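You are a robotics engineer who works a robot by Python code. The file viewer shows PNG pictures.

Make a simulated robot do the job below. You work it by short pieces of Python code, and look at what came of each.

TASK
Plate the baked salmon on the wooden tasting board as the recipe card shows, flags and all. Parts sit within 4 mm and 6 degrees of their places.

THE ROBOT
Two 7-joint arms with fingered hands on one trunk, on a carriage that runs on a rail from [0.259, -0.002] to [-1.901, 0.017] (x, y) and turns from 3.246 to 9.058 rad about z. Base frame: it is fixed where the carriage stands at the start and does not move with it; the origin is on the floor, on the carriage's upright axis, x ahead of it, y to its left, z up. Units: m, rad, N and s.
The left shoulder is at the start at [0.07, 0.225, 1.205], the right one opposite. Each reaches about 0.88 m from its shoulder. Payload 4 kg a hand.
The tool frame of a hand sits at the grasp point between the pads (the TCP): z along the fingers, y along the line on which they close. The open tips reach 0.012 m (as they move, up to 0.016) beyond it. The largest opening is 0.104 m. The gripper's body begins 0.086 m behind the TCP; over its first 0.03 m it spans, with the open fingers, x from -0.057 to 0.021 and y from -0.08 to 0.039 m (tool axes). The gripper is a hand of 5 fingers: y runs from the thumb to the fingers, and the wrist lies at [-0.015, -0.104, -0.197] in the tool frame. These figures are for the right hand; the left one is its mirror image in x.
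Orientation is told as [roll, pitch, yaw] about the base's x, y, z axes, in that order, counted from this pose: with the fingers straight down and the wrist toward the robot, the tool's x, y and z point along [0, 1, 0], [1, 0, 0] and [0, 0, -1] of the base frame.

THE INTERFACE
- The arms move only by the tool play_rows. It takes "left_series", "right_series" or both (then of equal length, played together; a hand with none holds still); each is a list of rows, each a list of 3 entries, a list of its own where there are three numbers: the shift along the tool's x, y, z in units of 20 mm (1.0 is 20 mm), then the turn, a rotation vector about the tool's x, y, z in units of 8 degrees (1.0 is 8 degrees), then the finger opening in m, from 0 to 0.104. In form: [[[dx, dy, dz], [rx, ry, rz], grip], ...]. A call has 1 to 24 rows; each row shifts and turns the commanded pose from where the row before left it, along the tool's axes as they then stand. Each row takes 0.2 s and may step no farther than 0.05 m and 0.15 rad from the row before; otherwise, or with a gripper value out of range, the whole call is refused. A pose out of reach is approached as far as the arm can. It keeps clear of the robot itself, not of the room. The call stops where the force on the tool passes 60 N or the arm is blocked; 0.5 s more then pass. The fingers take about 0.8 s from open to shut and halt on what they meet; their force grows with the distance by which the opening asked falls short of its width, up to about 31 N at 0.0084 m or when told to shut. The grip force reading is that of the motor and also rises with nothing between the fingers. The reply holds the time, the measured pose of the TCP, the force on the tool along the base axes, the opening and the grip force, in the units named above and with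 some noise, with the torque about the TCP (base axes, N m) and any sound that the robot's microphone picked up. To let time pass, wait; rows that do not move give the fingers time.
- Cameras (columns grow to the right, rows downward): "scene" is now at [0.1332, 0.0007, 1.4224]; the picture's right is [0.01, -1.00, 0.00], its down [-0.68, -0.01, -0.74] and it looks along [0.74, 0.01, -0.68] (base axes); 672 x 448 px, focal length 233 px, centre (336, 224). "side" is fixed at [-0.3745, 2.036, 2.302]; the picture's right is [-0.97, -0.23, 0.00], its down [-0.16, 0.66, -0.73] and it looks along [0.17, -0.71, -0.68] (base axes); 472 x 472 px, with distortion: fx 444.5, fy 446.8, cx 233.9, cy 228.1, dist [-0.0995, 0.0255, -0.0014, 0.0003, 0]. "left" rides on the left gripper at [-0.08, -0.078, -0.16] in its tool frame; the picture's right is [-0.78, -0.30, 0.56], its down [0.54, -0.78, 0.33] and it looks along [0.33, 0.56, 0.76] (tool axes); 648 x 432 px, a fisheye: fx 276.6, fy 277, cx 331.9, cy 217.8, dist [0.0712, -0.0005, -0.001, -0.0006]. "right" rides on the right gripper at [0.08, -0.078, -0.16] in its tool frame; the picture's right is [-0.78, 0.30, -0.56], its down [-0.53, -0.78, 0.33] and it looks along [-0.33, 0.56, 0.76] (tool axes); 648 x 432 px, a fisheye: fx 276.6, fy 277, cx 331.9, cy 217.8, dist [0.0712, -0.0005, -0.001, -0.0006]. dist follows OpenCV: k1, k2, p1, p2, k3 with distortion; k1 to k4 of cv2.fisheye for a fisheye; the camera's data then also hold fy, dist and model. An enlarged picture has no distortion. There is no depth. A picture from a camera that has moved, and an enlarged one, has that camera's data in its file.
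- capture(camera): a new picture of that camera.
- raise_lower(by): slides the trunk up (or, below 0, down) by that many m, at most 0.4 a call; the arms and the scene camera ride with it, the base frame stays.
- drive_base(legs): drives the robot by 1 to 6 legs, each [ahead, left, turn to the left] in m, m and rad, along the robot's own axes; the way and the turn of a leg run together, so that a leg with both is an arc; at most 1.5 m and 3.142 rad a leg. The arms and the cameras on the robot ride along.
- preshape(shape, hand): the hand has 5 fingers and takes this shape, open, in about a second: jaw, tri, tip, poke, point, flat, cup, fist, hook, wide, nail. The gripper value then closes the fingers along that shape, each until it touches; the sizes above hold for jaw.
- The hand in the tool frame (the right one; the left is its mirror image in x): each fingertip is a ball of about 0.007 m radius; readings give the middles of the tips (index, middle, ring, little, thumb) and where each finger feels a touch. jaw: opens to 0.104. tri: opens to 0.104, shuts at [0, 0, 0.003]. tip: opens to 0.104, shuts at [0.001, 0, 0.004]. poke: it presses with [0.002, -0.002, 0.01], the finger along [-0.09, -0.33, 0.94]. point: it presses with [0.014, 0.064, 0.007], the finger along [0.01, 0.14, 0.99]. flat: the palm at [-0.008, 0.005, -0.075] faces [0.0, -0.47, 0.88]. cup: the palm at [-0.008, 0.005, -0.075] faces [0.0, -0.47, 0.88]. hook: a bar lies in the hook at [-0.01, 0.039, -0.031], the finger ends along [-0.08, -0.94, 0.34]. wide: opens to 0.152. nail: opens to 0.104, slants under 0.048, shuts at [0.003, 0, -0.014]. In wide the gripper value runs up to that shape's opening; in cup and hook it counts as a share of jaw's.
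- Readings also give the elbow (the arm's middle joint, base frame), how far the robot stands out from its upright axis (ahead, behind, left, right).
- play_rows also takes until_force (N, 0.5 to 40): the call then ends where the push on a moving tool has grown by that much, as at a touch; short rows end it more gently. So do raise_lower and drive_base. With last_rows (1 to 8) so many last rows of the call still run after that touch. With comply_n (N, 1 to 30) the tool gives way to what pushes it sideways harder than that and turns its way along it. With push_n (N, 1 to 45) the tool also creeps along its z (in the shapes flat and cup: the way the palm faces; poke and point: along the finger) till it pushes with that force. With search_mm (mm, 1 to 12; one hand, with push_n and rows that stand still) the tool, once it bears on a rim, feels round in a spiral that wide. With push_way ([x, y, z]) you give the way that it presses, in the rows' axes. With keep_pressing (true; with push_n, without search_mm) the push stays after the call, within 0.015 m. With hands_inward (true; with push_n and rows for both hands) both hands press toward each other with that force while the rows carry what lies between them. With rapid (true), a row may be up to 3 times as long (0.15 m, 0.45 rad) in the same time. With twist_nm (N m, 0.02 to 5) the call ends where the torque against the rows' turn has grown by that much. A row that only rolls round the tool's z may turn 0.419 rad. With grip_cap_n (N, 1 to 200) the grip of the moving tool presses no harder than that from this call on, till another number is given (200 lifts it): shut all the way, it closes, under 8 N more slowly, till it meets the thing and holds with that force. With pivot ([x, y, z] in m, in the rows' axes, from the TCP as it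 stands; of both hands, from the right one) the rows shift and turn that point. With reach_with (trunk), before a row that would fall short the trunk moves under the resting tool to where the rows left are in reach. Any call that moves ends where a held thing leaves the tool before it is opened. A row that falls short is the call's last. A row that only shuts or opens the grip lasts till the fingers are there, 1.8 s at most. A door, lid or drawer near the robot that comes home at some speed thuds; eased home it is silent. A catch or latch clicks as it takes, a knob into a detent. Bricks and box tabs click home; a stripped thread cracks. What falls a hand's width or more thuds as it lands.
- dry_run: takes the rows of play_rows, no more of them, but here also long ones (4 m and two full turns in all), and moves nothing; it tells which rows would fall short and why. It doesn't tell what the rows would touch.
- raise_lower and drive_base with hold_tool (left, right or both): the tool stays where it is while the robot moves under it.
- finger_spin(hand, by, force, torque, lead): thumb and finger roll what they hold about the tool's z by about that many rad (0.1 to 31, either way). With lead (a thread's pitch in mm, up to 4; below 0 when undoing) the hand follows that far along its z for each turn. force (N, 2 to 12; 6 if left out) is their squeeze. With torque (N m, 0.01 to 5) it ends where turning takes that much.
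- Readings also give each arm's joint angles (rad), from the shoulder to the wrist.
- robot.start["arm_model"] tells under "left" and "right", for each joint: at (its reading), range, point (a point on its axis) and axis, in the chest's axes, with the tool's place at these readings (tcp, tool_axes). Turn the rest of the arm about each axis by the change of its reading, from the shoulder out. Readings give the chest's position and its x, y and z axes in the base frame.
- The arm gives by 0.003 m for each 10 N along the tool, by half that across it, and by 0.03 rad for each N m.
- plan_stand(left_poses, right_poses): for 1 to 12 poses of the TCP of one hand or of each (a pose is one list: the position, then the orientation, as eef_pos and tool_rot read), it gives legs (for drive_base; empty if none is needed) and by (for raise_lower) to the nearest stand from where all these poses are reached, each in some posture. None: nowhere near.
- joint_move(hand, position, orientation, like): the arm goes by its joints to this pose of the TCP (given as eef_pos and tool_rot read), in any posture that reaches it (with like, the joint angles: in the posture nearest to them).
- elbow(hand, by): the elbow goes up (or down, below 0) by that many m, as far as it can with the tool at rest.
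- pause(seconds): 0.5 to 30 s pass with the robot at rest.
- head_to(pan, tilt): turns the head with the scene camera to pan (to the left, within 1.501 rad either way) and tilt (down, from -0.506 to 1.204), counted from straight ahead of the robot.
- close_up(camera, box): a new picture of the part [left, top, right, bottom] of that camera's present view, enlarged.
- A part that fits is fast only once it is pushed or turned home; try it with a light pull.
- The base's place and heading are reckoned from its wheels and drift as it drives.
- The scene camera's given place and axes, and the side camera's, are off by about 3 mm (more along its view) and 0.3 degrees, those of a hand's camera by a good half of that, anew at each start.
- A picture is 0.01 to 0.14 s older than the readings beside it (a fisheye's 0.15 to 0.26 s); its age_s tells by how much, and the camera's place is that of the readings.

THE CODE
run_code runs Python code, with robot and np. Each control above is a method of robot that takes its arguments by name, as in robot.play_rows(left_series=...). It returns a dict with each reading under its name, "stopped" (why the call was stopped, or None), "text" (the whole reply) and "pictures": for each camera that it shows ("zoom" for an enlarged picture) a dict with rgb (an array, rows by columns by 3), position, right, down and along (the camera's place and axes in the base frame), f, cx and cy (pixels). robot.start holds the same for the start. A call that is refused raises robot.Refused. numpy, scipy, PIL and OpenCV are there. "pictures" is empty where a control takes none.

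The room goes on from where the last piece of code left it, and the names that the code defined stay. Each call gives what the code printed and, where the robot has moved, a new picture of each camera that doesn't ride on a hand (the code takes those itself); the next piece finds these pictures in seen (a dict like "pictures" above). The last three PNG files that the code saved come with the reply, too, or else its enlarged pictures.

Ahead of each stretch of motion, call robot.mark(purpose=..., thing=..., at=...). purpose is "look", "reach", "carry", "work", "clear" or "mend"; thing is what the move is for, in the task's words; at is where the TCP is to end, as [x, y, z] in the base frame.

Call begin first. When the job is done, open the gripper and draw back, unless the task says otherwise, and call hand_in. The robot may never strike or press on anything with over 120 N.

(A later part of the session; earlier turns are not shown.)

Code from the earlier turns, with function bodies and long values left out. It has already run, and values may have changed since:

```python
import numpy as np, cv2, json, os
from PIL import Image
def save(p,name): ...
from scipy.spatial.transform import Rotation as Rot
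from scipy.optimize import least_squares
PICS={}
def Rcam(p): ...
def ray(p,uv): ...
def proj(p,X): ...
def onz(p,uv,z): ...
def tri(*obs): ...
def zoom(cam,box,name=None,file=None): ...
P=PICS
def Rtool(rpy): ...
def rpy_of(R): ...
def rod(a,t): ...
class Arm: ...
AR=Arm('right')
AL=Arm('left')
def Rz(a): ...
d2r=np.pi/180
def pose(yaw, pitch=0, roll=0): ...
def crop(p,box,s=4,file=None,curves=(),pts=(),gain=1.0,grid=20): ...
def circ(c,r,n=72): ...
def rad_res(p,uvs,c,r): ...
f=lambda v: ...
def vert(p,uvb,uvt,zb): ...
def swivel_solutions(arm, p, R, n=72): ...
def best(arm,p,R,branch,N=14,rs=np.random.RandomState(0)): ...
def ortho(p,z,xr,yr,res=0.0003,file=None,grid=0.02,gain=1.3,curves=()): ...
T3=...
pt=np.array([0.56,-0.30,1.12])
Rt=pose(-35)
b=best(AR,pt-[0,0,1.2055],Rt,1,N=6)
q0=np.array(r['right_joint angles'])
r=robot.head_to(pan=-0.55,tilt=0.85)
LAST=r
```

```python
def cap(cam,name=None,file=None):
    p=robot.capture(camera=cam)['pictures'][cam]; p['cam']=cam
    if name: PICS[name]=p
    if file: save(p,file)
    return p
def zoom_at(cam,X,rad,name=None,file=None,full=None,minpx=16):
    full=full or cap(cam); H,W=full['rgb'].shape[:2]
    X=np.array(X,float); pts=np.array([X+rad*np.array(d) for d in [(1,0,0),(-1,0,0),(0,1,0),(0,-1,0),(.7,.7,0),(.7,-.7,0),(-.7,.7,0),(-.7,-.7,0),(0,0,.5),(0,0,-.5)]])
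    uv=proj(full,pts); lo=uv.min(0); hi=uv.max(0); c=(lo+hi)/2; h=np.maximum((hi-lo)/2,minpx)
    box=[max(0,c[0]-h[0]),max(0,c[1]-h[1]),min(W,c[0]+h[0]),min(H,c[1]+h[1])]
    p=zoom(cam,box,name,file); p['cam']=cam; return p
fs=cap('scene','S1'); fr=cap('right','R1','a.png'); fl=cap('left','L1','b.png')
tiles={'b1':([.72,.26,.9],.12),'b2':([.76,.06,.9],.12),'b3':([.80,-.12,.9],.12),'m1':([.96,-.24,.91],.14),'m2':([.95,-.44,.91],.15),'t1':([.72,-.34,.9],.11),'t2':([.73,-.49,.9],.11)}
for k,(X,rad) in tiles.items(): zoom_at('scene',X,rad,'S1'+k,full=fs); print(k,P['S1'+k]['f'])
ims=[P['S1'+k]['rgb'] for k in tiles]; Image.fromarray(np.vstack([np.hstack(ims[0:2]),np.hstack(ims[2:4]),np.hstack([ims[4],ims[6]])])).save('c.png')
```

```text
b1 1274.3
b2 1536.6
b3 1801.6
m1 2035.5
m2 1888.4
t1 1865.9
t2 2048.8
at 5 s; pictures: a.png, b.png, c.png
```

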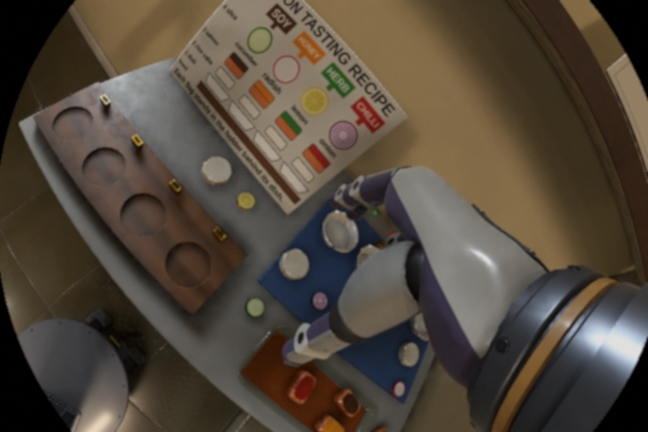

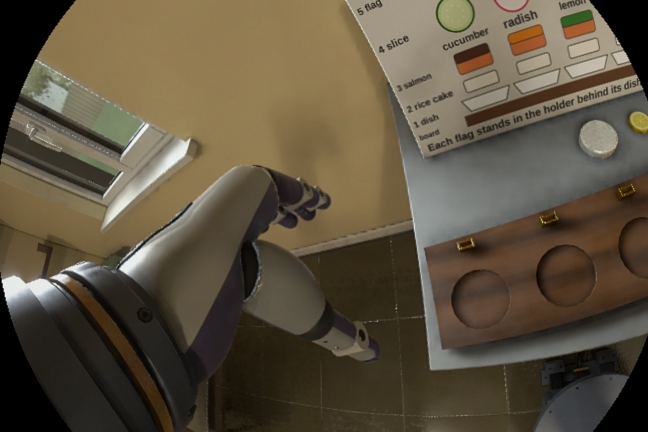

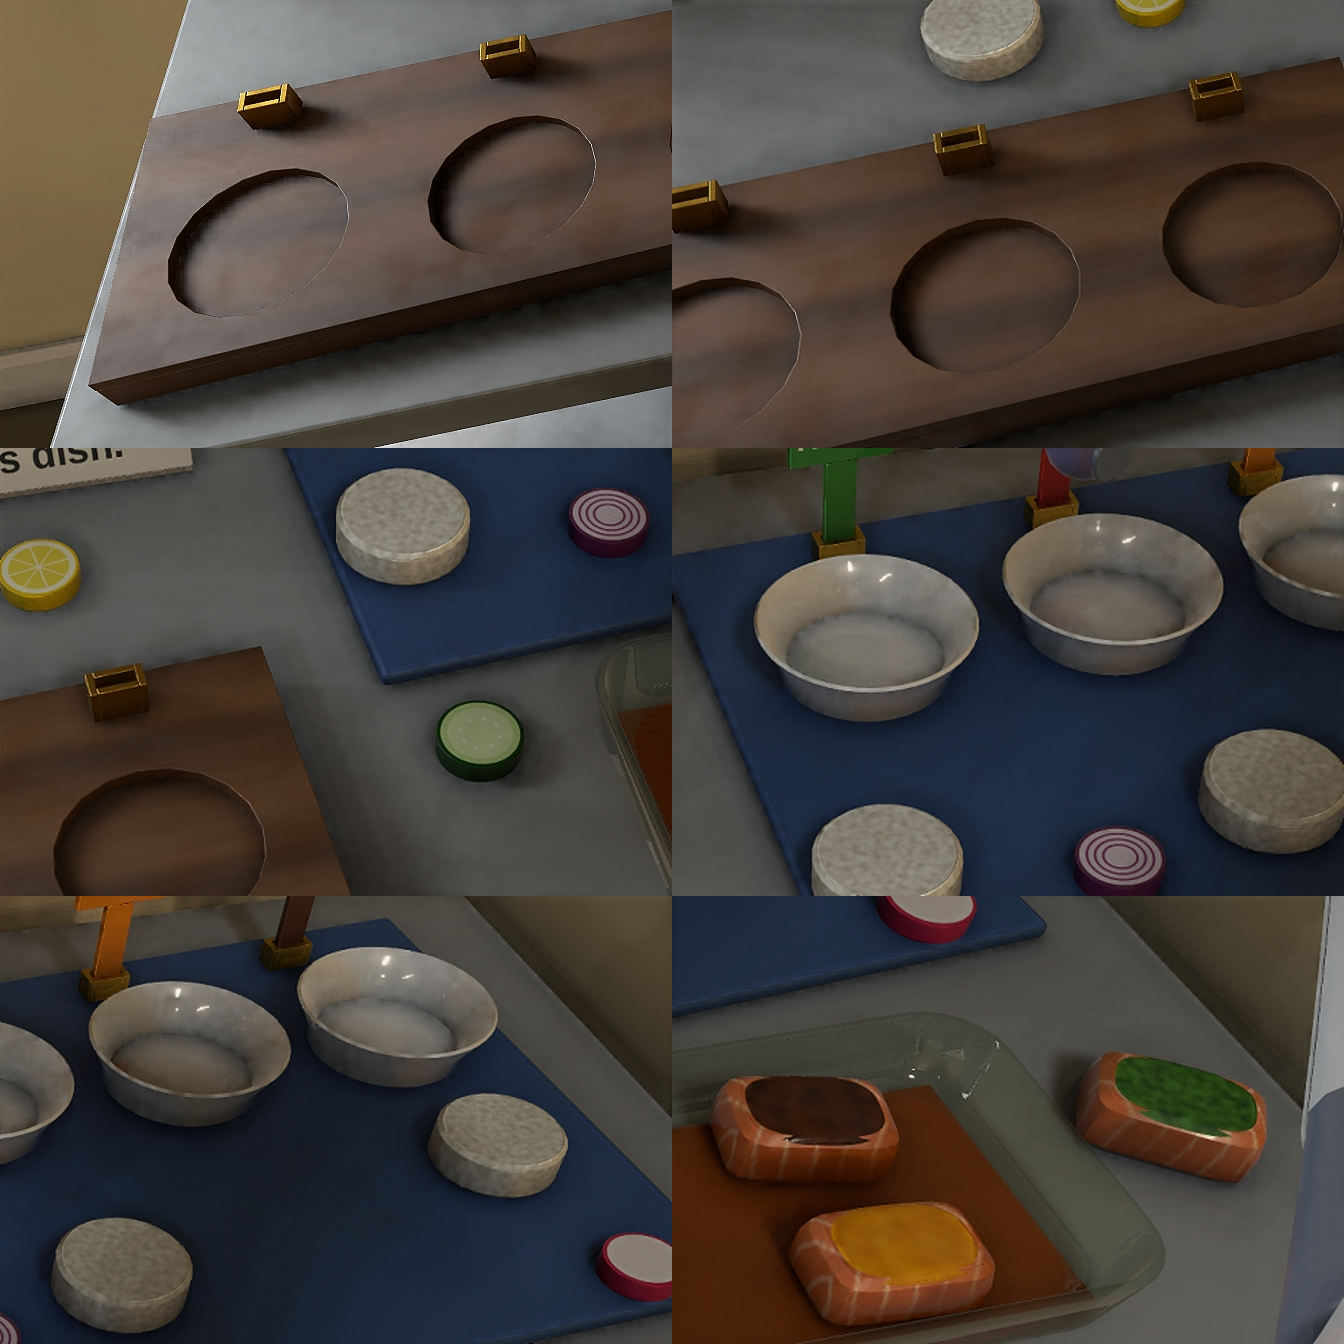

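```python
for k,p in P.items():
    if 'cam' not in p:
        p['cam']='scene' if (k.startswith('S') or k=='hand_tri') else 'left' if k.startswith('L') else 'right' if k.startswith('R') else 'side'
    p['stand']=1 if k[1:2]=='1' else 0
STAND=1
def Z(cam,X,rad,name,full=None,file=None):
    p=zoom_at(cam,X,rad,name,file,full); p['stand']=STAND; return p
for k,(X,rad) in {'h12':([.76,.24,.91],.09),'h34':([.78,.02,.91],.09),'lem':([.87,.03,.9],.08),'cuc':([.80,-.18,.9],.09),'oni':([.85,-.25,.9],.04),'rad':([.87,-.52,.9],.07),'card1':([1.0,.2,1.02],.13),'card2':([1.0,.02,1.02],.13),'sal':([.70,-.37,.9],.09)}.items(): Z('right',X,rad,'R1'+k,fr)
for k,(X,rad) in {'h12':([.76,.24,.91],.09),'h3':([.82,.05,.9],.08),'card1':([.97,.2,.97],.10)}.items(): Z('left',X,rad,'L1'+k,fl)
for k,(X,rad) in {'card1':([1.0,.22,1.02],.15),'card2':([1.0,.02,1.02],.15),'lem':([.87,.03,.9],.09),'fl1':([1.065,-.24,.94],.1),'fl2':([1.075,-.44,.94],.1),'rad':([.85,-.5,.9],.09)}.items(): Z('scene',X,rad,'S1'+k,fs)
# corrected cameras
CAL={c:np.zeros(6) for c in ('scene','left','right','side')}; SOFF={0:np.zeros(3),1:np.zeros(3)}
def corr(p,cal=None,soff=None,extra=None):
    cal=CAL[p['cam']] if cal is None else cal; so=SOFF[p['stand']] if soff is None else soff
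    if extra is not None: cal=cal+extra
    R=Rcam(p); pos=np.array(p['position'],float)+R.T@cal[:3]; R=Rot.from_rotvec(cal[3:]).as_matrix()@R
    if np.any(so):
        Q=Rz(so[2]); pos=Q@pos+[so[0],so[1],0]; R=R@Q.T
    q=dict(p); q['position']=pos; q['right'],q['down'],q['along']=R; return q
def patch(p,X,u,v,hs,res):
    n=[int(round(h/res)) for h in hs]; a=np.arange(-n[0],n[0]+1)*res; b=np.arange(-n[1],n[1]+1)*res
    A,B=np.meshgrid(a,b); W=X+A[...,None]*u+B[...,None]*v
    if ((X-p['position'])@np.array(p['along']))<0.02: return None,None
    uv=proj(p,W.reshape(-1,3)).reshape(A.shape+(2,)).astype(np.float32); H,Wd=p['rgb'].shape[:2]
    ok=(uv[...,0]>=0)&(uv[...,0]<=Wd-1)&(uv[...,1]>=0)&(uv[...,1]<=H-1)
    return cv2.remap(p['rgb'],uv[...,0],uv[...,1],cv2.INTER_CUBIC,borderMode=cv2.BORDER_REPLICATE).astype(np.float32),ok
def match(ref,p,X,u,v,hs,search=0.012,res=0.00025,round_=False):
    T,ok=patch(ref,X,u,v,hs,res)
    if T is None or not ok.all(): return None
    I,ok=patch(p,X,u,v,(hs[0]+search,hs[1]+search),res)
    if I is None or ok.mean()<0.4: return None
    g=lambda im: cv2.GaussianBlur(np.log(im+20),(0,0),1.5)
    T=g(T); I=g(I); mask=np.ones(T.shape[:2],np.float32)
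    if round_:
        yy,xx=np.mgrid[:T.shape[0],:T.shape[1]]; mask=(np.hypot(yy-T.shape[0]//2,xx-T.shape[1]//2)<=T.shape[0]//2).astype(np.float32)
    M=np.nan_to_num(cv2.matchTemplate(I,T,cv2.TM_CCOEFF_NORMED,mask=np.dstack([mask]*3)),nan=-1,posinf=-1,neginf=-1)
    i,j=np.unravel_index(M.argmax(),M.shape)
    if i in (0,M.shape[0]-1) or j in (0,M.shape[1]-1): return None
    if ok[i:i+T.shape[0],j:j+T.shape[1]].mean()<0.98: return None
    sub=lambda a,b,c:0.5*(a-c)/(a-2*b+c-1e-12)
    di=i+sub(M[i-1,j],M[i,j],M[i+1,j])-(M.shape[0]-1)/2; dj=j+sub(M[i,j-1],M[i,j],M[i,j+1])-(M.shape[1]-1)/2
    return proj(p,X+dj*res*u+di*res*v)[0],float(M[i,j])
ex,ey,ez=np.eye(3)
FE={}
def addf(n,ref,uv,X0,u,v,hs,round_=False):
    p=corr(P[ref]); nrm=np.cross(u,v); o,d=ray(p,uv); X=o+d*((np.array(X0)-o)@nrm)/(d@nrm)
    FE[n]=dict(ref=ref,uv=np.array(uv,float),X=X,u=np.array(u,float),v=np.array(v,float),hs=hs,round=round_,obs={})
addf('lemon','S1b3',(39,119),[0,0,.893],ex,ey,(.016,.016),True)
addf('onion','S1b3',(609,66),[0,0,.897],ex,ey,(.016,.016),True)
addf('cuc','S1b3',(480,285),[0,0,.893],ex,ey,(.0165,.0165),True)
addf('radish','S_m2',(452,338),[0,0,.897],ex,ey,(.0165,.0165),True)
addf('h1','S1b1',(265,98),[0,0,.918],ex,ey,(.0065,.0115))
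addf('h2','S1b1',(504,47),[0,0,.918],ex,ey,(.0065,.0115))
addf('h3','S1b2',(288,137),[0,0,.918],ex,ey,(.0065,.0115))
addf('h4','S1b3',(115,229),[0,0,.918],ex,ey,(.0065,.0115))
for n,uv,x in [('fherb',(166,78),1.064),('fchilli',(302,75),1.069),('fhoney',(437,72),1.074),('fsoy',(571,70),1.079)]: addf(n,'S_m1',uv,[x,0,0],np.array([.045,-1,0]),ez,(.019,.011))
Image.fromarray(np.hstack([P['S1card1']['rgb'],P['S1card2']['rgb']])).save('a.png')
Image.fromarray(np.vstack([np.hstack([P['R1'+k]['rgb'] for k in ('h12','h34')]),np.hstack([P['R1'+k]['rgb'] for k in ('cuc','sal')])])).save('b.png')
print({k:f['X'] for k,f in FE.items()})
```

```text
{'lemon': array([ 0.8777, -0.0108,  0.893 ]), 'onion': array([ 0.8508, -0.2466,  0.897 ]), 'cuc': array([ 0.7516, -0.1615,  0.893 ]), 'radish': array([ 0.8299, -0.5293,  0.897 ]), 'h1': array([0.7705, 0.2947, 0.918 ]), 'h2': array([0.7765, 0.1864, 0.918 ]), 'h3': array([0.7827, 0.0782, 0.918 ]), 'h4': array([ 0.7883, -0.0305,  0.918 ]), 'fherb': array([ 1.0727, -0.1935,  0.9467]), 'fchilli': array([ 1.0823, -0.2945,  0.9446]), 'fhoney': array([ 1.0918, -0.3963,  0.9426]), 'fsoy': array([ 1.1015, -0.4992,  0.9398])}
at 5 s; pictures: a.png, b.png
```

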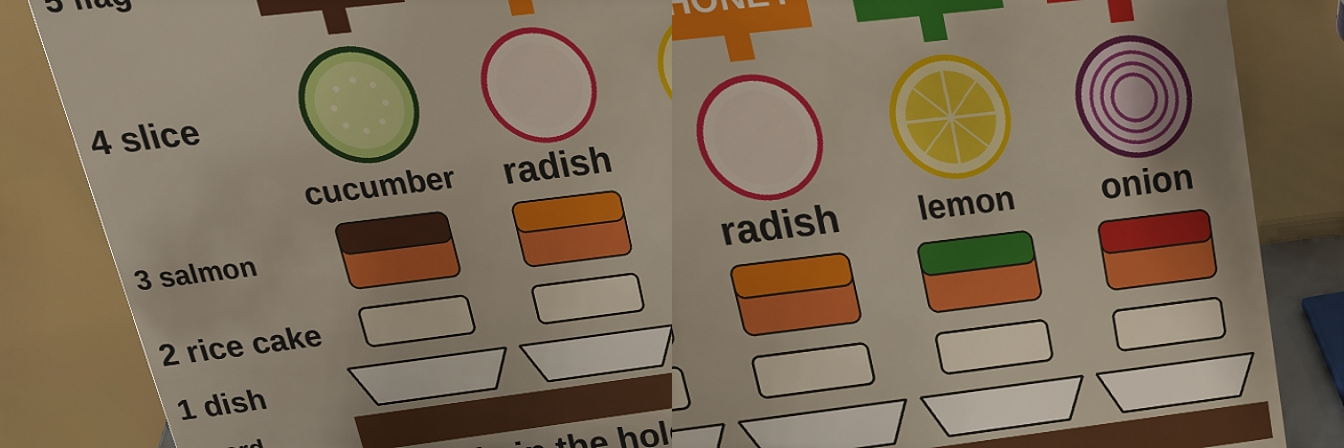

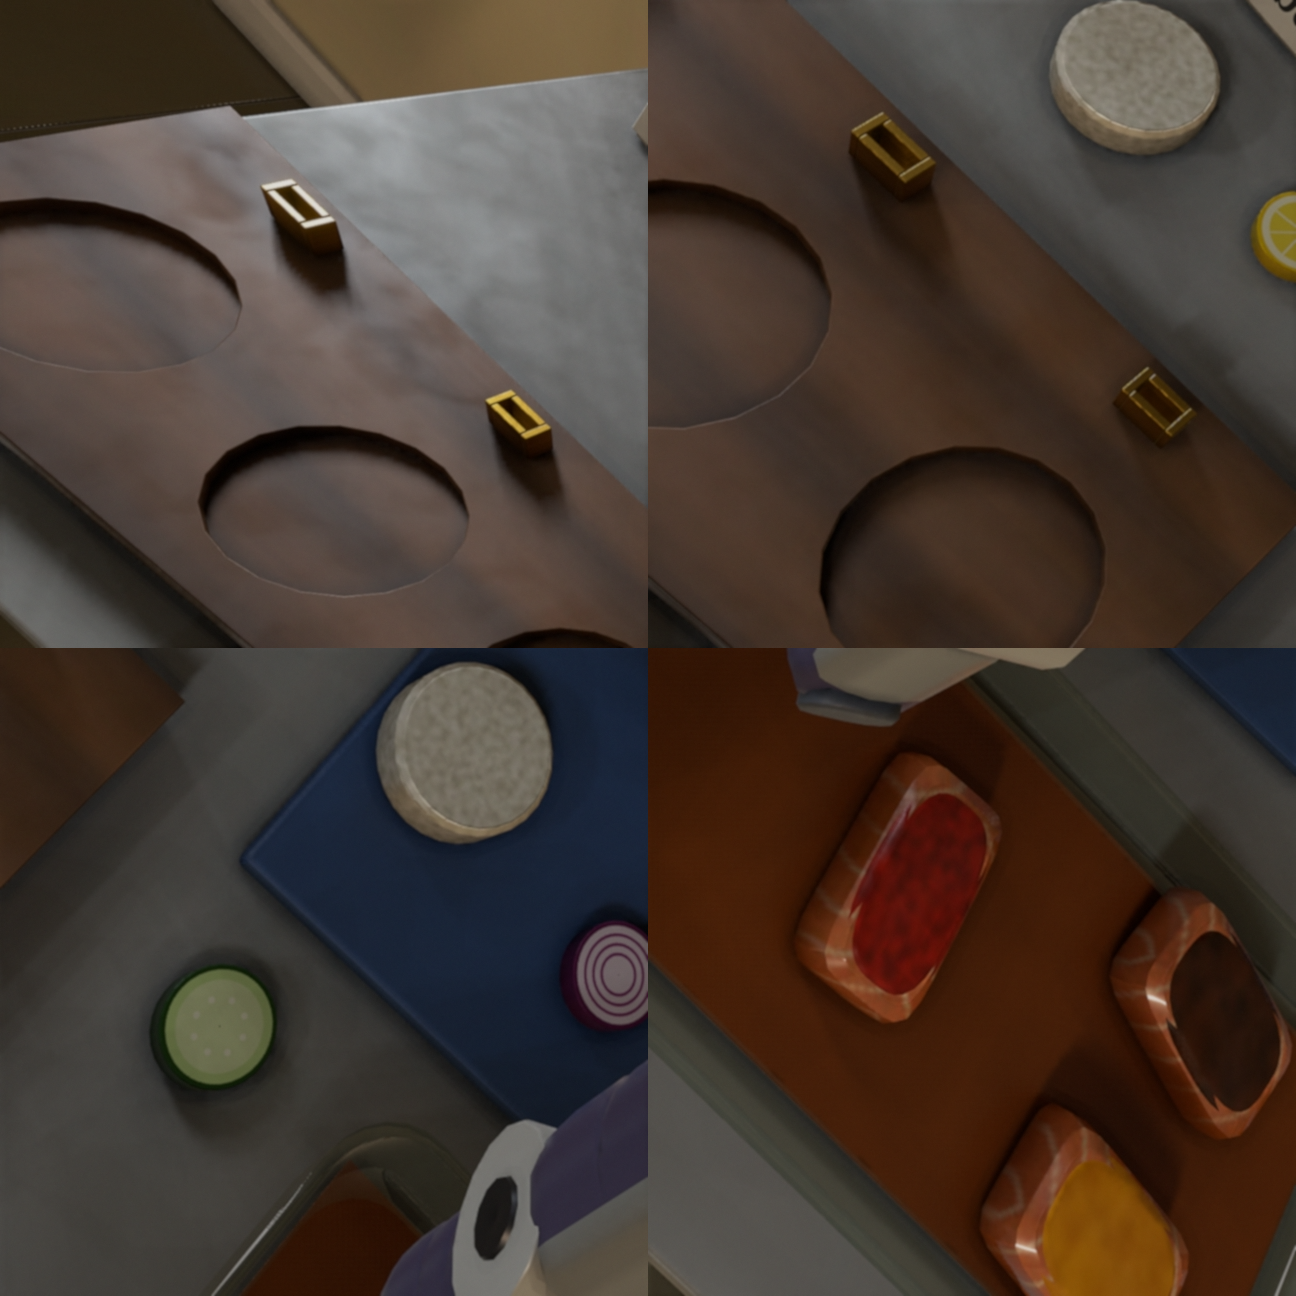

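```python
for n,uv,X0 in [('fherb',(166,78),[1.064,-.193,.95]),('fchilli',(302,75),[1.069,-.29,.95]),('fhoney',(437,72),[1.074,-.39,.95]),('fsoy',(571,70),[1.079,-.49,.95])]: addf(n,'S_m1',uv,X0,np.array([.045,-1,0]),ez,(.019,.011))
cBR=np.array([0.9348,-0.0868,0.8873]); cTR=np.array([1.0433,-0.0838,1.1603]); cTL=np.array([1.0891,0.3331,1.1434])
cu=np.array([-0.05,-1,0]); cu/=np.linalg.norm(cu); cv_=np.array([0.125,0,0.265]); cv_-=cu*(cv_@cu); cv_/=np.linalg.norm(cv_)
for n,ref,uv in [('c_cuc','S1card1',(380,186)),('c_slice','S1card1',(150,138)),('c_rice','S1card1',(240,345)),('c_rad','S1card2',(108,225)),('c_lem','S1card2',(279,117)),('c_oni','S1card2',(474,182))]: addf(n,ref,uv,cBR,cu,cv_,(.025,.014))
def poseid(p): return (p['cam'],p['stand'])+tuple(np.round(p['position'],2))
def track(names,feats=None,search=0.012,thr=0.72):
    for fn,f in FE.items():
        if feats and fn not in feats: continue
        ref=corr(P[f['ref']]); f['obs'][f['ref']]=(f['uv'],1.0)
        o,d=ray(ref,f['uv']); nrm=np.cross(f['u'],f['v']); X=o+d*((f['X']-o)@nrm)/(d@nrm)
        for n in names:
            if n==f['ref']: continue
            m=match(ref,corr(P[n]),X,f['u'],f['v'],f['hs'],search,round_=f['round'])
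            if m and m[1]>thr: f['obs'][n]=m
            else: f['obs'].pop(n,None)
def bundle(verbose=True):
    fs_=[k for k,f in FE.items() if len({poseid(P[n]) for n in f['obs']})>1]
    cams=['scene','left','right']; stands=[s for s in SOFF if s!=STAND]
    pids=sorted({poseid(P[n]) for k in fs_ for n in FE[k]['obs']})
    x0=np.r_[np.concatenate([CAL[c] for c in cams]),np.concatenate([SOFF[s] for s in stands]),np.concatenate([EXTRA.get(i,np.zeros(6)) for i in pids]),np.concatenate([FE[k]['X'] for k in fs_])]
    obs=[(i,n,ray(dict(P[n],position=np.zeros(3),right=ex,down=ey,along=ez),FE[k]['obs'][n][0])[1]) for i,k in enumerate(fs_) for n in FE[k]['obs']]
    n1=18+3*len(stands); n2=n1+6*len(pids)
    def res(x,det=False):
        cal={c:x[6*i:6*i+6] for i,c in enumerate(cams)}; so={s:x[18+3*i:21+3*i] for i,s in enumerate(stands)}; so[STAND]=np.zeros(3)
        ext={pid:x[n1+6*i:n1+6*i+6] for i,pid in enumerate(pids)}
        X=x[n2:].reshape(-1,3); cc={}; out=[]; D=[]
        for i,n,dc in obs:
            p=P[n]; pid=poseid(p)
            if pid not in cc: q=corr(p,cal[p['cam']],so[p['stand']],ext[pid]); cc[pid]=(q['position'],np.array([q['right'],q['down'],q['along']]))
            o,R=cc[pid]; c=R@(X[i]-o); dist=np.linalg.norm(c); e=c-dc*dist
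            sig=np.hypot(0.0002,0.5*dist/p['f']); out.append(e/sig); D.append((fs_[i],n,np.linalg.norm(e)*1000))
        if det: return D
        pr=[cal['scene']/np.r_[.002,.002,.004,[.0035]*3],cal['left']/np.r_[.0012,.0012,.002,[.002]*3],cal['right']/np.r_[.0012,.0012,.002,[.002]*3]]+[so[s]/[.006,.006,.01] for s in stands]+[e/np.r_[[.00025]*3,[.0007]*3] for e in ext.values()]
        return np.r_[np.concatenate(out),np.concatenate(pr)]
    s=least_squares(res,x0,loss='soft_l1',f_scale=2.0,x_scale=1e-3,max_nfev=25); x=s.x
    for i,c in enumerate(cams): CAL[c]=x[6*i:6*i+6]
    for i,st in enumerate(stands): SOFF[st]=x[18+3*i:21+3*i]
    for i,pid in enumerate(pids): EXTRA[pid]=x[n1+6*i:n1+6*i+6]
    for i,k in enumerate(fs_): FE[k]['X']=x[n2+3*i:n2+3*i+3]
    D=res(x,True); sd=np.sqrt(np.diag(np.linalg.inv(s.jac.T@s.jac)))
    if verbose:
        for i,c in enumerate(cams): print(c,np.round(CAL[c]*1000,1),'+-',np.round(sd[6*i:6*i+6]*1000,1))
        print(SOFF)
        for i,k in enumerate(fs_): print('%-8s'%k,FE[k]['X'],np.round(sd[n2+3*i:n2+3*i+3]*1000,1),' '.join('%s:%.1f'%(n,e) for kk,n,e in D if kk==k))
    return D
EXTRA={}
ZN=[k for k,p in P.items() if 'model' not in p and p['cam']!='side' and k not in('S0','S1','S_wall','S_fl','hand_tri')]
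import time; t=time.time(); track(ZN); print(time.time()-t); D=bundle(); print(time.time()-t)
```

```text
7.836438894271851
scene [ 1.  -2.2 -5.5 -0.7 -3.1 -0.9] +- [1.  1.3 1.4 1.7 1.5 1.4]
left [-0.3  1.1  0.1  1.9  0.7  1.4] +- [1.  1.  1.7 1.7 1.7 1.5]
right [ 0.1  0.4  2.2  0.5 -1.2 -1.8] +- [1.  0.9 1.4 1.3 1.6 1.3]
{0: array([-0.0005,  0.0005, -0.0006]), 1: array([0., 0., 0.])}
onion    [ 0.8549 -0.2528  0.8964] [1.9 1.6 2.5] S1b3:0.1 R0parts:0.0 S_m1:0.0 L0mat:0.1 S1m1:0.0 R1oni:0.1
cuc      [ 0.7576 -0.1673  0.8884] [1.6 1.2 2.4] S1b3:0.0 L0board:0.1 R0board:0.2 R0parts:0.1 S_b2:0.0 S_m1:0.0 L0mat:0.2 R1cuc:0.0
radish   [ 0.8353 -0.5407  0.8962] [2.  2.7 2.7] S_m2:0.0 S_t:0.0 R1rad:0.0 S1rad:0.0
h1       [0.7747 0.2959 0.9171] [1.6 1.4 2.4] S1b1:0.1 L0board:0.2 R0board:0.4 R1h12:0.1 L1h12:0.1
h2       [0.7804 0.1862 0.9171] [1.6 1.1 2.3] S1b1:0.1 L0board:0.1 R0board:0.2 S_b1:0.0 R1h12:0.0 L1h12:0.1
h3       [0.7866 0.0766 0.9172] [1.6 1.  2.3] S1b2:0.0 L0board:0.2 R0board:0.2 S_b1:0.0 S_b2:0.1 R1h34:0.1 S1lem:0.1
h4       [ 0.792  -0.0335  0.9174] [1.7 1.  2.4] S1b3:0.0 L0board:0.2 R0board:0.1 S_b2:0.0 L0mat:0.3 L0w4:0.1 S1b2:0.0 S1lem:0.0
fherb    [ 1.0724 -0.1988  0.9513] [3.  1.6 2.4] S_m1:0.1 R0parts:0.0 L0mat:0.2 L0d1:0.2 S1fl1:0.0
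fchilli  [ 1.0778 -0.2989  0.9515] [3.8 2.1 2.7] S_m1:0.1 R0parts:0.1 L0mat:0.2
fhoney   [ 1.0832 -0.3991  0.9515] [3.6 2.5 2.7] S_m1:0.0 R0parts:0.1 S_m2:0.0 L0mat:0.2 S1fl2:0.0
fsoy     [ 1.0885 -0.4994  0.9508] [3.7 3.  2.8] S_m1:0.0 R0parts:0.2 S_m2:0.0 L0mat:0.2 S1fl2:0.0
c_cuc    [1.0177 0.2062 1.0178] [2.5 1.3 2.1] S1card1:0.1 R0board:0.2 R1card1:0.1 L1card1:0.1
c_slice  [1.0353 0.2994 1.0461] [2.9 1.8 2.2] S1card1:0.1 R0board:0.2 R1card1:0.1
c_rice   [0.9858 0.289  0.9608] [2.6 1.7 2.5] S1card1:0.0 R0board:0.2 R1card1:0.0
c_rad    [1.017  0.1235 1.0176] [2.6 1.2 2.1] S1card2:0.0 L0board:0.2 R0board:0.2 R1card1:0.0 R1card2:0.0 S1card1:0.1
c_lem    [1.0347 0.0404 1.0498] [2.8 1.1 2.1] S1card2:0.0 L0board:0.1 R1card2:0.0
c_oni    [ 1.0157 -0.0411  1.0173] [2.9 1.1 2.4] S1card2:0.0 R1card2:0.0
12.863717794418335
at 5 s; pictures: none, as the robot has not moved
```

```python
from scipy.interpolate import CubicSpline, PchipInterpolator
from scipy.spatial.transform import Slerp
from scipy.ndimage import map_coordinates, gaussian_filter, gaussian_filter1d
def fitcirc(p,c,r,search=0.004,sign=0,arcs=None,fixr=False,iters=3,n=120,feat=None,out=False):
    """edge fit of a level circle; sign>0: brighter inside"""
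    im=np.asarray(p['rgb']).astype(np.float32); im=np.log(im+15) if feat is None else feat(im)[...,None]
    im=gaussian_filter(im,(0.8,0.8,0)); c=np.array(c,float); H,W=im.shape[:2]
    th=np.linspace(0,2*np.pi,n,endpoint=False)
    if arcs: th=np.array([t for t in th if any(((t/d2r-a)%360)<=((b-a)%360) for a,b in arcs)])
    for it in range(iters):
        s=np.arange(-search,search+1e-9,0.00005); U=np.c_[np.cos(th),np.sin(th),0*th]
        Wp=c+U[:,None,:]*(r+s)[None,:,None]; uv=proj(p,Wp.reshape(-1,3))
        ok=((uv[:,0]>1)&(uv[:,0]<W-2)&(uv[:,1]>1)&(uv[:,1]<H-2)).reshape(len(th),-1).all(1)
        V=np.stack([map_coordinates(im[...,k],[uv[:,1],uv[:,0]],order=1,mode='nearest') for k in range(im.shape[2])],-1).reshape(len(th),len(s),-1)
        G=-gaussian_filter1d(V,4,axis=1,order=1,mode='nearest'); G=np.linalg.norm(G,axis=2) if sign==0 else sign*G.mean(2)
        j=G.argmax(1); g=G.max(1); ok&=(j>0)&(j<len(s)-1)&(g>0.15*np.percentile(g,75))
        E=(c+U*(r+s[j])[:,None])[ok]
        # ransac then refine
        rs=np.random.RandomState(1); bestn=-1
        for k in range(200):
            i=rs.choice(len(E),3,replace=False); A=np.c_[2*E[i,:2],np.ones(3)]
            try: v=np.linalg.solve(A,(E[i,:2]**2).sum(1))
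            except Exception: continue
            rr=np.sqrt(v[2]+v[:2]@v[:2])
            if abs(rr-r)>(0.0008 if fixr else 0.003): continue
            m=np.abs(np.linalg.norm(E[:,:2]-v[:2],axis=1)-rr)<0.00035
            if m.sum()>bestn: bestn=m.sum(); bm=m; bv=np.r_[v[:2],rr]
        f=lambda v:(np.linalg.norm(E[bm,:2]-v[:2],axis=1)-(r if fixr else v[2]))*1000
        v=least_squares(f,bv,x_scale=1e-3).x; c[:2]=v[:2]
        if not fixr: r=v[2]
        search=max(0.001,search/2)
    info='n=%d/%d rms=%.2f'%(bm.sum(),len(th),np.sqrt(np.mean(f(v)**2)))
    return (c,r,info,E[bm]) if out else (c,r,info)
def C(n): return corr(P[n],extra=EXTRA.get(poseid(P[n])))
ZB=0.902
WELL={}
for i,ns in [(1,['S1b1','L1h12','R1h12']),(2,['S1b1','L1h12','R1h12']),(3,['S1b2','R1h34']),(4,['S1b2','R1h34','L0w4'])]:
    c0=FE['h%d'%i]['X']+[-0.07,-0.0037,0]; c0[2]=ZB
    for n in ns: c,r_,inf=fitcirc(C(n),c0,0.0372,0.003); print('well',i,n,c,round(r_,4),inf)
for i,(n,y,x) in enumerate([('S1m1',-.189,1.0),('S1m1',-.295,1.005),('S1m2',-.402,1.01),('S1m2',-.508,1.015)]):
    c,r_,inf=fitcirc(C(n),[x,y,0.911],0.0455,0.005,sign=1,arcs=[(-100,80)]); print('dish',i+1,c,round(r_,4),inf)
# left park scan
Rb=Rz(0.3205); CH=np.array([0.2166,-0.0019,1.2048]); qL=np.array(LAST['left_joint angles'])
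camL=dict(P['L0']); Rt0=Rtool(robot.start['left_tool_rot']); RcL=Rcam(P['L0'])@Rt0; pcL=Rt0.T@(P['L0']['position']-np.array(robot.start['left_eef_pos']))
for pos,yaw,pit in [((.55,.52,1.10),-20,0),((.52,.50,1.10),-35,10),((.50,.48,1.12),-30,10),((.50,.46,1.15),-20,10)]:
    R=pose(yaw,pit); q,e=AL.ik(Rb.T@(np.array(pos)-CH),Rb.T@R,qL,center=0.2)
    cc=dict(camL); cc['position']=np.array(pos)+R@pcL; cc['right'],cc['down'],cc['along']=RcL@R.T
    print(pos,yaw,pit,'e=%.3f'%e,np.round(q,2),np.round(Rb@AL.fk(q)[2][3]+CH,2),np.round(proj(cc,[FE['h%d'%i]['X'] for i in (1,2,3,4)])).tolist())
```

```text
well 1 S1b1 [0.7049 0.2933 0.902 ] 0.0374 n=78/120 rms=0.16
well 1 L1h12 [0.7057 0.2937 0.902 ] 0.0373 n=118/120 rms=0.15
well 1 R1h12 [0.7053 0.293  0.902 ] 0.0372 n=51/120 rms=0.18
well 2 S1b1 [0.7102 0.1833 0.902 ] 0.0374 n=93/120 rms=0.15
well 2 L1h12 [0.711  0.1839 0.902 ] 0.0372 n=85/120 rms=0.15
well 2 R1h12 [0.7106 0.1832 0.902 ] 0.0372 n=96/120 rms=0.16
well 3 S1b2 [0.7154 0.0733 0.902 ] 0.0373 n=101/120 rms=0.16
well 3 R1h34 [0.716  0.0732 0.902 ] 0.0373 n=63/120 rms=0.16
well 4 S1b2 [ 0.7207 -0.0366  0.902 ] 0.0373 n=108/120 rms=0.16
well 4 R1h34 [ 0.7214 -0.0366  0.902 ] 0.0372 n=82/120 rms=0.15
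well 4 L0w4 [ 0.7207 -0.0365  0.902 ] 0.0372 n=115/120 rms=0.15
dish 1 [ 0.9981 -0.1912  0.911 ] 0.046 n=60/60 rms=0.13
dish 2 [ 1.0038 -0.2995  0.911 ] 0.046 n=60/60 rms=0.16
dish 3 [ 1.0096 -0.4078  0.911 ] 0.0459 n=55/60 rms=0.17
dish 4 [ 1.0151 -0.5158  0.911 ] 0.0459 n=55/60 rms=0.17
(0.55, 0.52, 1.1) -20 0 e=0.000 [ 0.74  1.39 -0.36  1.86  1.73 -1.36 -0.27] [0.16 0.57 1.17] [[404.0, 104.0], [437.0, 60.0], [465.0, 24.0], [488.0, -6.0]]
(0.52, 0.5, 1.1) -35 10 e=0.000 [ 0.11  1.31  0.32  1.9   1.93 -1.38 -0.59] [0.13 0.56 1.13] [[366.0, 156.0], [390.0, 114.0], [410.0, 79.0], [427.0, 50.0]]
(0.5, 0.48, 1.12) -30 10 e=0.000 [ 0.    1.27  0.54  2.03  1.87 -1.43 -0.4 ] [0.13 0.55 1.11] [[371.0, 161.0], [398.0, 120.0], [420.0, 84.0], [440.0, 55.0]]
(0.5, 0.46, 1.15) -20 10 e=0.000 [ 0.04  1.31  0.58  2.14  1.78 -1.42 -0.11] [0.13 0.55 1.13] [[397.0, 163.0], [429.0, 124.0], [457.0, 88.0], [481.0, 58.0]]
at 5 s; pictures: none, as the robot has not moved
```

```python
WELL={1:np.array([0.7053,0.2933]),2:np.array([0.7106,0.1834]),3:np.array([0.7158,0.0733]),4:np.array([0.7211,-0.0366])}
DISH={1:[0.9981,-0.1912],2:[1.0038,-0.2995],3:[1.0096,-0.4078],4:[1.0151,-0.5158]}
def cur(h='right'): return np.array(LAST[h+'_eef_pos'],float),Rtool(LAST[h+'_tool_rot'])
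GR={'right':0.104,'left':0.104}
def traj(wps,h='right',vmax=0.042,wmax=0.12,N=None,start=None,ramp=2.0):
    """wps: list of (pos, R or None, grip or None); smooth path through them, eased at both ends"""
    p0,Ra=start or cur(h); Pw=np.array([p0]+[np.array(w[0],float) for w in wps])
    u=np.r_[0,np.cumsum(np.maximum(np.linalg.norm(np.diff(Pw,axis=0),axis=1),1e-5))]
    sp=PchipInterpolator(u,Pw) if len(u)>2 else (lambda t:Pw[0]+np.outer(np.atleast_1d(t)/u[-1],Pw[1]-Pw[0]))
    ku=[0]; kR=[Ra]; gu=[0]; gg=[GR[h]]
    for i,w in enumerate(wps):
        if w[1] is not None: ku.append(u[i+1]); kR.append(w[1])
        if w[2] is not None: gu.append(u[i+1]); gg.append(w[2])
    if ku[-1]<u[-1]: ku.append(u[-1]); kR.append(kR[-1])
    sl=Slerp(ku,Rot.from_matrix(np.array(kR))); t=np.linspace(0,u[-1],600); X=sp(t); Rs=sl(t)
    ds=np.maximum(np.linalg.norm(np.diff(X,axis=0),axis=1)/vmax,(Rs[:-1].inv()*Rs[1:]).magnitude()/wmax); S=np.r_[0,np.cumsum(ds+1e-9)]
    n=N or max(1,int(np.ceil(S[-1]+(ramp if S[-1]>1 else 0.5))))
    k=np.arange(n)+0.5; v=np.minimum(1,np.minimum(k,n-k)/max(ramp,1e-6)); s=np.r_[0,np.cumsum(v)]/v.sum()*S[-1]
    tt=np.clip(np.interp(s,S,t),0,u[-1]); return sp(tt),sl(tt).as_matrix(),np.interp(tt,gu,gg)
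def rows_of(T):
    X,R,G=T
    return [[(R[i].T@(X[i+1]-X[i])/0.02).round(5).tolist(),(Rot.from_matrix(R[i].T@R[i+1]).as_rotvec()/(8*d2r)).round(5).tolist(),round(float(G[i+1]),4)] for i in range(len(X)-1)]
HANDPTS=np.array([[0.0095,0.058,0.003],[-0.0095,0.059,0.004],[-0.0095,0.066,-0.03],[0,-0.059,0.002],[0.08,-0.078,-0.16],[0.0,0.035,-0.085],[-0.05,0.03,-0.08],[-0.015,-0.104,-0.197]]); HANDR=np.array([.008,.008,.009,.009,.03,.015,.012,.05])
def clear(T):
    X,R,G=T; m=dict(card=9,wall=9,back=9)
    for x,r_,g in zip(X,R,G):
        hp=HANDPTS.copy(); hp[:4,1]-=np.sign(hp[:4,1])*(0.104-g)/2*np.array([1,1,.6,1]); W=x+hp@r_.T
        dn=((0.941+0.57*(W[:,2]-0.887))-W[:,0])*0.868; dy=-0.092-W[:,1]; dz=W[:,2]-1.15
        d=np.sqrt(np.maximum(dn,0)**2+np.maximum(dy,0)**2+np.maximum(dz,0)**2)-HANDR
        m['card']=min(m['card'],d.min()); m['wall']=min(m['wall'],(W[:,1]+0.64-HANDR).min()); m['back']=min(m['back'],(1.16-W[:,0]-HANDR).min())
    return {k:round(float(v),3) for k,v in m.items()}
def brief(r,h='right'):
    print('t=%.1f'%r['time'],'stopped:',r['stopped'],'| pos',r[h+'_eef_pos'],'rpy',np.round(np.array(r[h+'_tool_rot'])/d2r,1),'F',r[h+'_force'],'w',r[h+'_gripper_width'],'gf',r[h+'_grip_force'],'\n   q',r[h+'_joint angles'],'el',r[h+'_elbow'],'chest z',r['chest position'][2])
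    known=('time','left_','right_eef','right_tool','right_force:','right_moment:','right_gripper','right_grip_f','right_shape','right_fingertips','right_joint','right_elbow','trunk','robot x','stands','chest','head')
    ex_=[l for l in r['text'].split('\n') if not l.startswith(known)]
    if ex_: print('   ',' / '.join(ex_))
def play(rows=None,left=None,quiet=False,**kw):
    global LAST
    a={}
    if rows is not None: a['right_series']=rows
    if left is not None: a['left_series']=left
    r=robot.play_rows(**a,**kw); LAST=r
    if rows is not None: GR['right']=rows[-1][2]
    if left is not None: GR['left']=left[-1][2]
    if not quiet: brief(r)
    return r
Rd=pose(-28); TR=traj([([0.93,-0.185,1.04],None,None),([*DISH[1],0.975],Rd,0.104)]); n=len(TR[0])-1
TL=traj([([0.52,0.52,1.12],pose(-20,5),None)],'left',N=n)
print(n,clear(TR)); print(robot.dry_run(right_series=rows_of(TR),left_series=rows_of(TL))['text'])
```

```text
11 {'card': 0.07, 'wall': 0.379, 'back': 0.098}
every row is in reach
left fingertips at the last pose, as now bent (base frame): [[0.572, 0.495, 1.122], [0.579, 0.51, 1.121], [0.585, 0.526, 1.125], [0.586, 0.542, 1.144], [0.465, 0.54, 1.113]]
right fingertips at the last pose, as now bent (base frame): [[1.053, -0.21, 0.972], [1.045, -0.227, 0.971], [0.979, -0.21, 1.03], [0.973, -0.22, 1.037], [0.944, -0.163, 0.973]]
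at 5 s; pictures: scene, side
```

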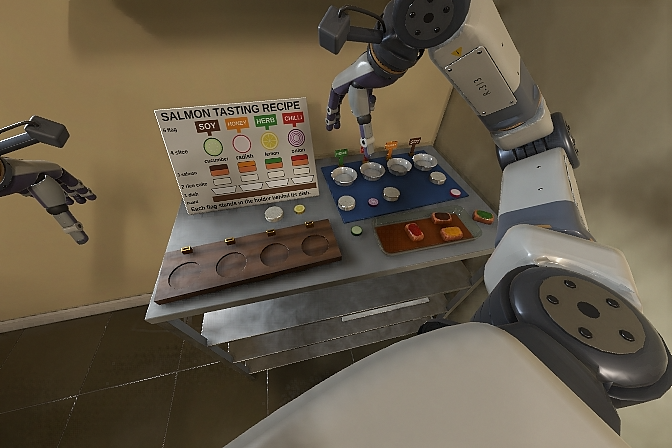

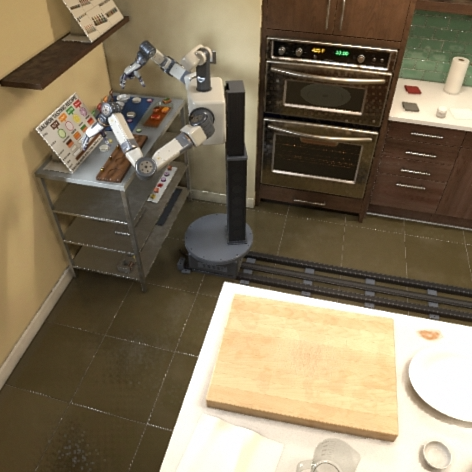

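```python
robot.mark(purpose='reach',thing='dish',at=[*DISH[1],0.906])
r=play(rows_of(TR),rows_of(TL)); brief(r,'left')
fr=cap('right',file='a.png'); fl=cap('left',file='b.png'); fs=cap('scene')
Z('right',[*DISH[1],0.91],0.062,'R2dish',fr,'c.png')
for k,(X,rad) in {'oni':([.855,-.253,.9],.035),'lem':([.88,-.015,.89],.035),'h4':([.792,-.033,.917],.035),'cuc':([.757,-.167,.89],.035),'card':([1.016,-.0,1.03],.06),'fl':([1.072,-.199,.95],.035)}.items():
    try: Z('right',X,rad,'R2'+k,fr)
    except Exception as e: print(k,e)
for k,(X,rad) in {'h12':([.77,.24,.91],.08),'h34':([.80,.02,.91],.1),'card':([1.0,.24,1.0],.12)}.items():
    try: Z('left',X,rad,'L2'+k,fl)
    except Exception as e: print(k,e)
```

```text
t=7.3 stopped: None | pos [0.9976, -0.1912, 0.9753] rpy [  0.1  -0.1 -28.1] F [-0.5, 0.4, -0.5] w 0.1019 gf 0.1 
   q [1.213, 0.841, -1.082, 1.323, -2.459, 1.477, -1.944] el [0.6484, -0.352, 1.1297] chest z 1.2067
    left joints allow a turn about the tool's z of: [1.396, -3.491] / right joints allow a turn about the tool's z of: [1.222, -0.873]
t=7.3 stopped: None | pos [0.5203, 0.522, 1.1209] rpy [  0.   -4.9 -19.9] F [0.0, 1.0, -0.2] w 0.1038 gf 0.2 
   q [0.318, 1.222, 0.288, 1.929, 1.663, -1.555, -0.274] el [0.1602, 0.5536, 1.1077] chest z 1.2067
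    left joints allow a turn about the tool's z of: [1.396, -3.491] / right joints allow a turn about the tool's z of: [1.222, -0.873]
h4 512 is not a number from 0 to 432
cuc 500 is not a number from 0 to 432
at 7 s; pictures: scene, side, a.png, b.png, c.png
```

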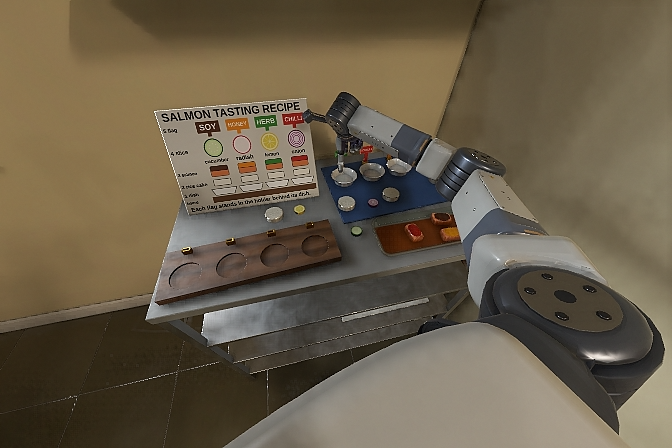

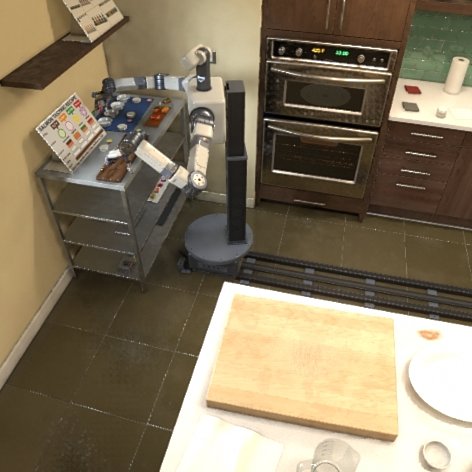

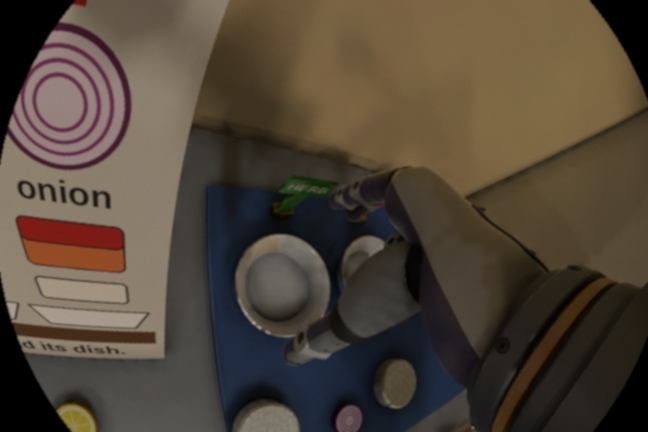

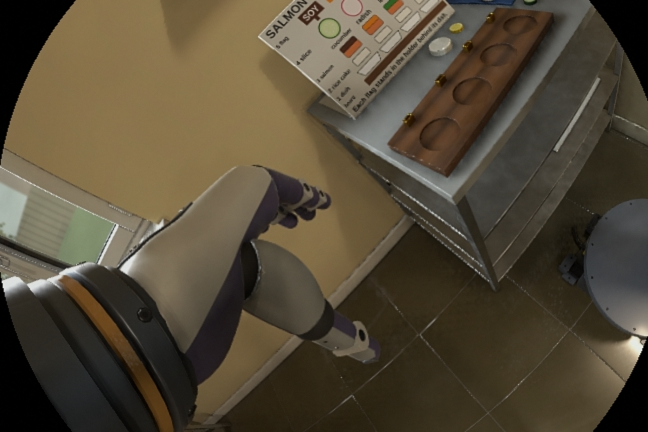

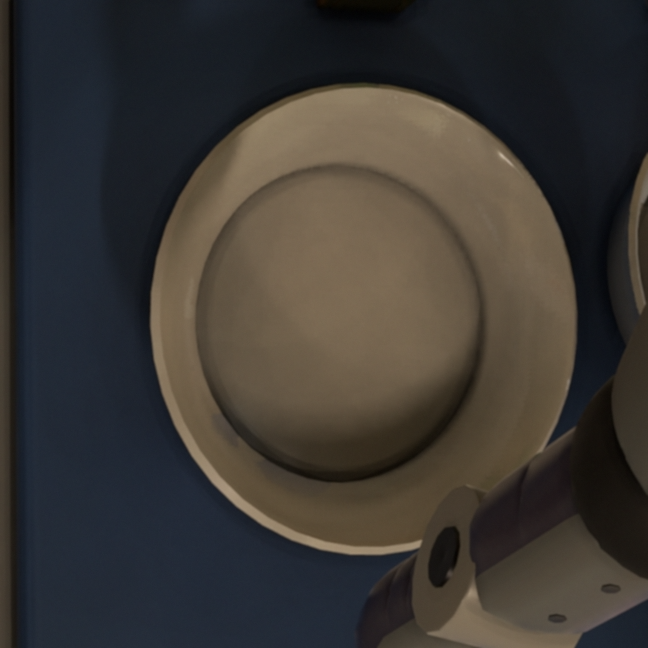

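```python
addf('lemon','S1lem',proj(C('S1lem'),[0.8835,-0.0135,0.889])[0],[0,0,.889],ex,ey,(.016,.016),True)
addf('c_oni2','S1card2',(462,97),FE['c_oni']['X'],cu,np.array([.495,0,.869]),(.02,.02))
addf('c_dish','S1card2',(505,385),FE['c_oni']['X'],cu,np.array([.495,0,.869]),(.04,.015))
Z('right',[0.972,-0.042,0.94],0.05,'R2card2',fr); Z('right',[1.035,-0.042,1.05],0.03,'R2card3',fr)
for k,f in FE.items():
    if k.startswith('c_'): f['u']=np.array([-0.045,-1,0.]); f['v']=np.array([.495,-0.022,.869])
ZN=[k for k,p in P.items() if 'model' not in p and p['cam']!='side' and k not in('S0','S1','S_wall','S_fl','hand_tri')]
track(ZN,search=0.006)
def circfeat(name,views,c,r,**kw):
    f=CF.setdefault(name,dict(X=np.array(c,float),obs={}))
    for n in views:
        cc,rr,inf=fitcirc(C(n),f['X'],r,**kw); f['obs'][n]=(proj(C(n),cc)[0],1); print(name,n,cc,round(rr,4),inf)
    FE[name]=f; f['nopatch']=True
CF={}
_track=track
def track(names,feats=None,**kw): _track(names,feats=[k for k,f in FE.items() if not f.get('nopatch') and not f.get('gone') and (not feats or k in feats)],**kw)
circfeat('dish1',['R2dish'],[*DISH[1],.911],.046,sign=1,arcs=[(-110,130)])
circfeat('dish1',['S1m1','S_m1','L0d1'],[*DISH[1],.911],.046,sign=1,arcs=[(-100,80)],search=0.003)
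D=bundle()
circfeat('dish1',['R2dish'],[*DISH[1],.911],.046,sign=1,arcs=[(-110,130)])
circfeat('dish1',['S1m1'],[*DISH[1],.911],.046,sign=1,arcs=[(-100,80)],search=0.003)
```

```text
dish1 R2dish [ 0.9944 -0.193   0.911 ] 0.0463 n=80/80 rms=0.05
dish1 S1m1 [ 0.9981 -0.1912  0.911 ] 0.046 n=60/60 rms=0.13
dish1 S_m1 [ 0.999  -0.1913  0.911 ] 0.0457 n=52/60 rms=0.19
dish1 L0d1 [ 0.9979 -0.1915  0.911 ] 0.046 n=59/60 rms=0.15
scene [ 0.2 -0.8 -7.3 -0.4 -3.4 -0.9] +- [0.9 1.1 1.1 1.3 1.1 1.3]
left [-1.   3.1 -0.2  1.2  0.7  0.8] +- [0.9 0.8 1.1 1.2 1.3 1.2]
right [-1.4  0.3  0.6  1.8 -0.9 -1.5] +- [0.8 0.7 1.  0.9 1.2 1.1]
{0: array([-0.0012,  0.0003, -0.0008]), 1: array([0., 0., 0.])}
lemon    [ 0.8818 -0.0129  0.8883] [0.6 0.6 1.3] S1lem:0.0 L0board:0.1 S_b2:0.1 L0mat:0.2 S1b3:0.1 R1lem:0.0 R2lem:0.1 L2h34:0.0
onion    [ 0.8525 -0.2523  0.8963] [0.8 0.7 1.5] S1b3:0.1 S_m1:0.1 L0mat:0.0 S1m1:0.0 R1oni:0.0
cuc      [ 0.7552 -0.1667  0.8883] [0.6 0.6 1.3] S1b3:0.1 L0board:0.1 R0board:0.3 R0parts:0.1 S_b2:0.2 S_m1:0.2 L0mat:0.1 R1cuc:0.1 R2card:1.0 R2card2:0.7
radish   [ 0.8329 -0.5404  0.8962] [0.9 1.2 1.6] S_m2:0.1 S_t:0.1 R1rad:0.1 S1rad:0.0
h1       [0.7729 0.2971 0.9162] [0.6 0.7 1.2] S1b1:0.3 L0board:0.4 R0board:0.6 R1h12:0.2 L1h12:0.0 L2h12:0.2
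h2       [0.7784 0.1871 0.9168] [0.6 0.7 1.2] S1b1:0.2 L0board:0.2 R0board:0.2 S_b1:0.0 R1h12:0.1 L1h12:0.2 L2h12:0.1
h3       [0.7845 0.0773 0.917 ] [0.6 0.6 1.2] S1b2:0.0 L0board:0.1 R0board:0.3 S_b1:0.0 S_b2:0.1 R1h34:0.2 S1lem:0.1 L2h34:0.0
h4       [ 0.79   -0.0329  0.9171] [0.7 0.6 1.3] S1b3:0.0 L0board:0.1 R0board:0.2 S_b2:0.0 L0mat:0.3 L0w4:0.1 S1b2:0.0 S1lem:0.0 L2h34:0.1
fherb    [ 1.0695 -0.1982  0.9517] [0.8 0.7 1.4] S_m1:0.1 R0parts:0.1 L0mat:0.3 L0d1:0.2 S1fl1:0.1 R2fl:0.1
fchilli  [ 1.0748 -0.2982  0.9517] [2.6 1.1 1.9] S_m1:0.1 R0parts:0.1 L0mat:0.2
fhoney   [ 1.0801 -0.3984  0.9518] [2.2 1.3 1.9] S_m1:0.0 R0parts:0.1 S_m2:0.1 L0mat:0.2 S1fl2:0.0
fsoy     [ 1.0854 -0.4986  0.9512] [2.4 1.6 2. ] S_m1:0.0 R0parts:0.2 S_m2:0.1 L0mat:0.2 S1fl2:0.0
c_cuc    [1.016  0.207  1.0172] [0.8 0.7 1.3] S1card1:0.0 R0board:0.2 R1card1:0.2 L1card1:0.2 L2card:0.1
c_slice  [1.0334 0.3001 1.0457] [1.6 1.2 1.6] S1card1:0.1 R0board:0.1 R1card1:0.1
c_rice   [0.984  0.2897 0.9603] [0.8 0.7 1.3] S1card1:0.0 R0board:0.1 R1card1:0.1 L2card:0.0
c_rad    [1.0147 0.124  1.0175] [1.1 0.7 1.4] S1card2:0.0 L0board:0.3 R0board:0.2 R1card1:0.0 R1card2:0.1 S1card1:0.1
c_lem    [1.0322 0.0409 1.0498] [1.4 0.7 1.5] S1card2:0.1 L0board:0.2 R1card2:0.0
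c_oni    [ 1.0126 -0.0405  1.0178] [0.9 0.6 1.4] S1card2:0.1 R1card2:0.1 R2card:0.1
c_oni2   [ 1.0309 -0.0412  1.05  ] [0.9 0.7 1.4] S1card2:0.1 R1card2:0.2 R2card:0.1 R2card3:0.2
c_dish   [ 0.9655 -0.0397  0.9362] [2.  0.7 1.9] S1card2:0.1 L0board:0.1 R0board:0.1 L0mat:0.3
dish1    [ 0.9939 -0.1902  0.9123] [0.7 0.6 1.3] R2dish:0.0 S1m1:0.1 S_m1:0.2 L0d1:0.2
dish1 R2dish [ 0.9939 -0.1902  0.9123] 0.046 n=80/80 rms=0.05
dish1 S1m1 [ 0.9938 -0.1902  0.9123] 0.0459 n=60/60 rms=0.13
at 7 s; pictures: 076_zoom.png, 077_zoom.png
```

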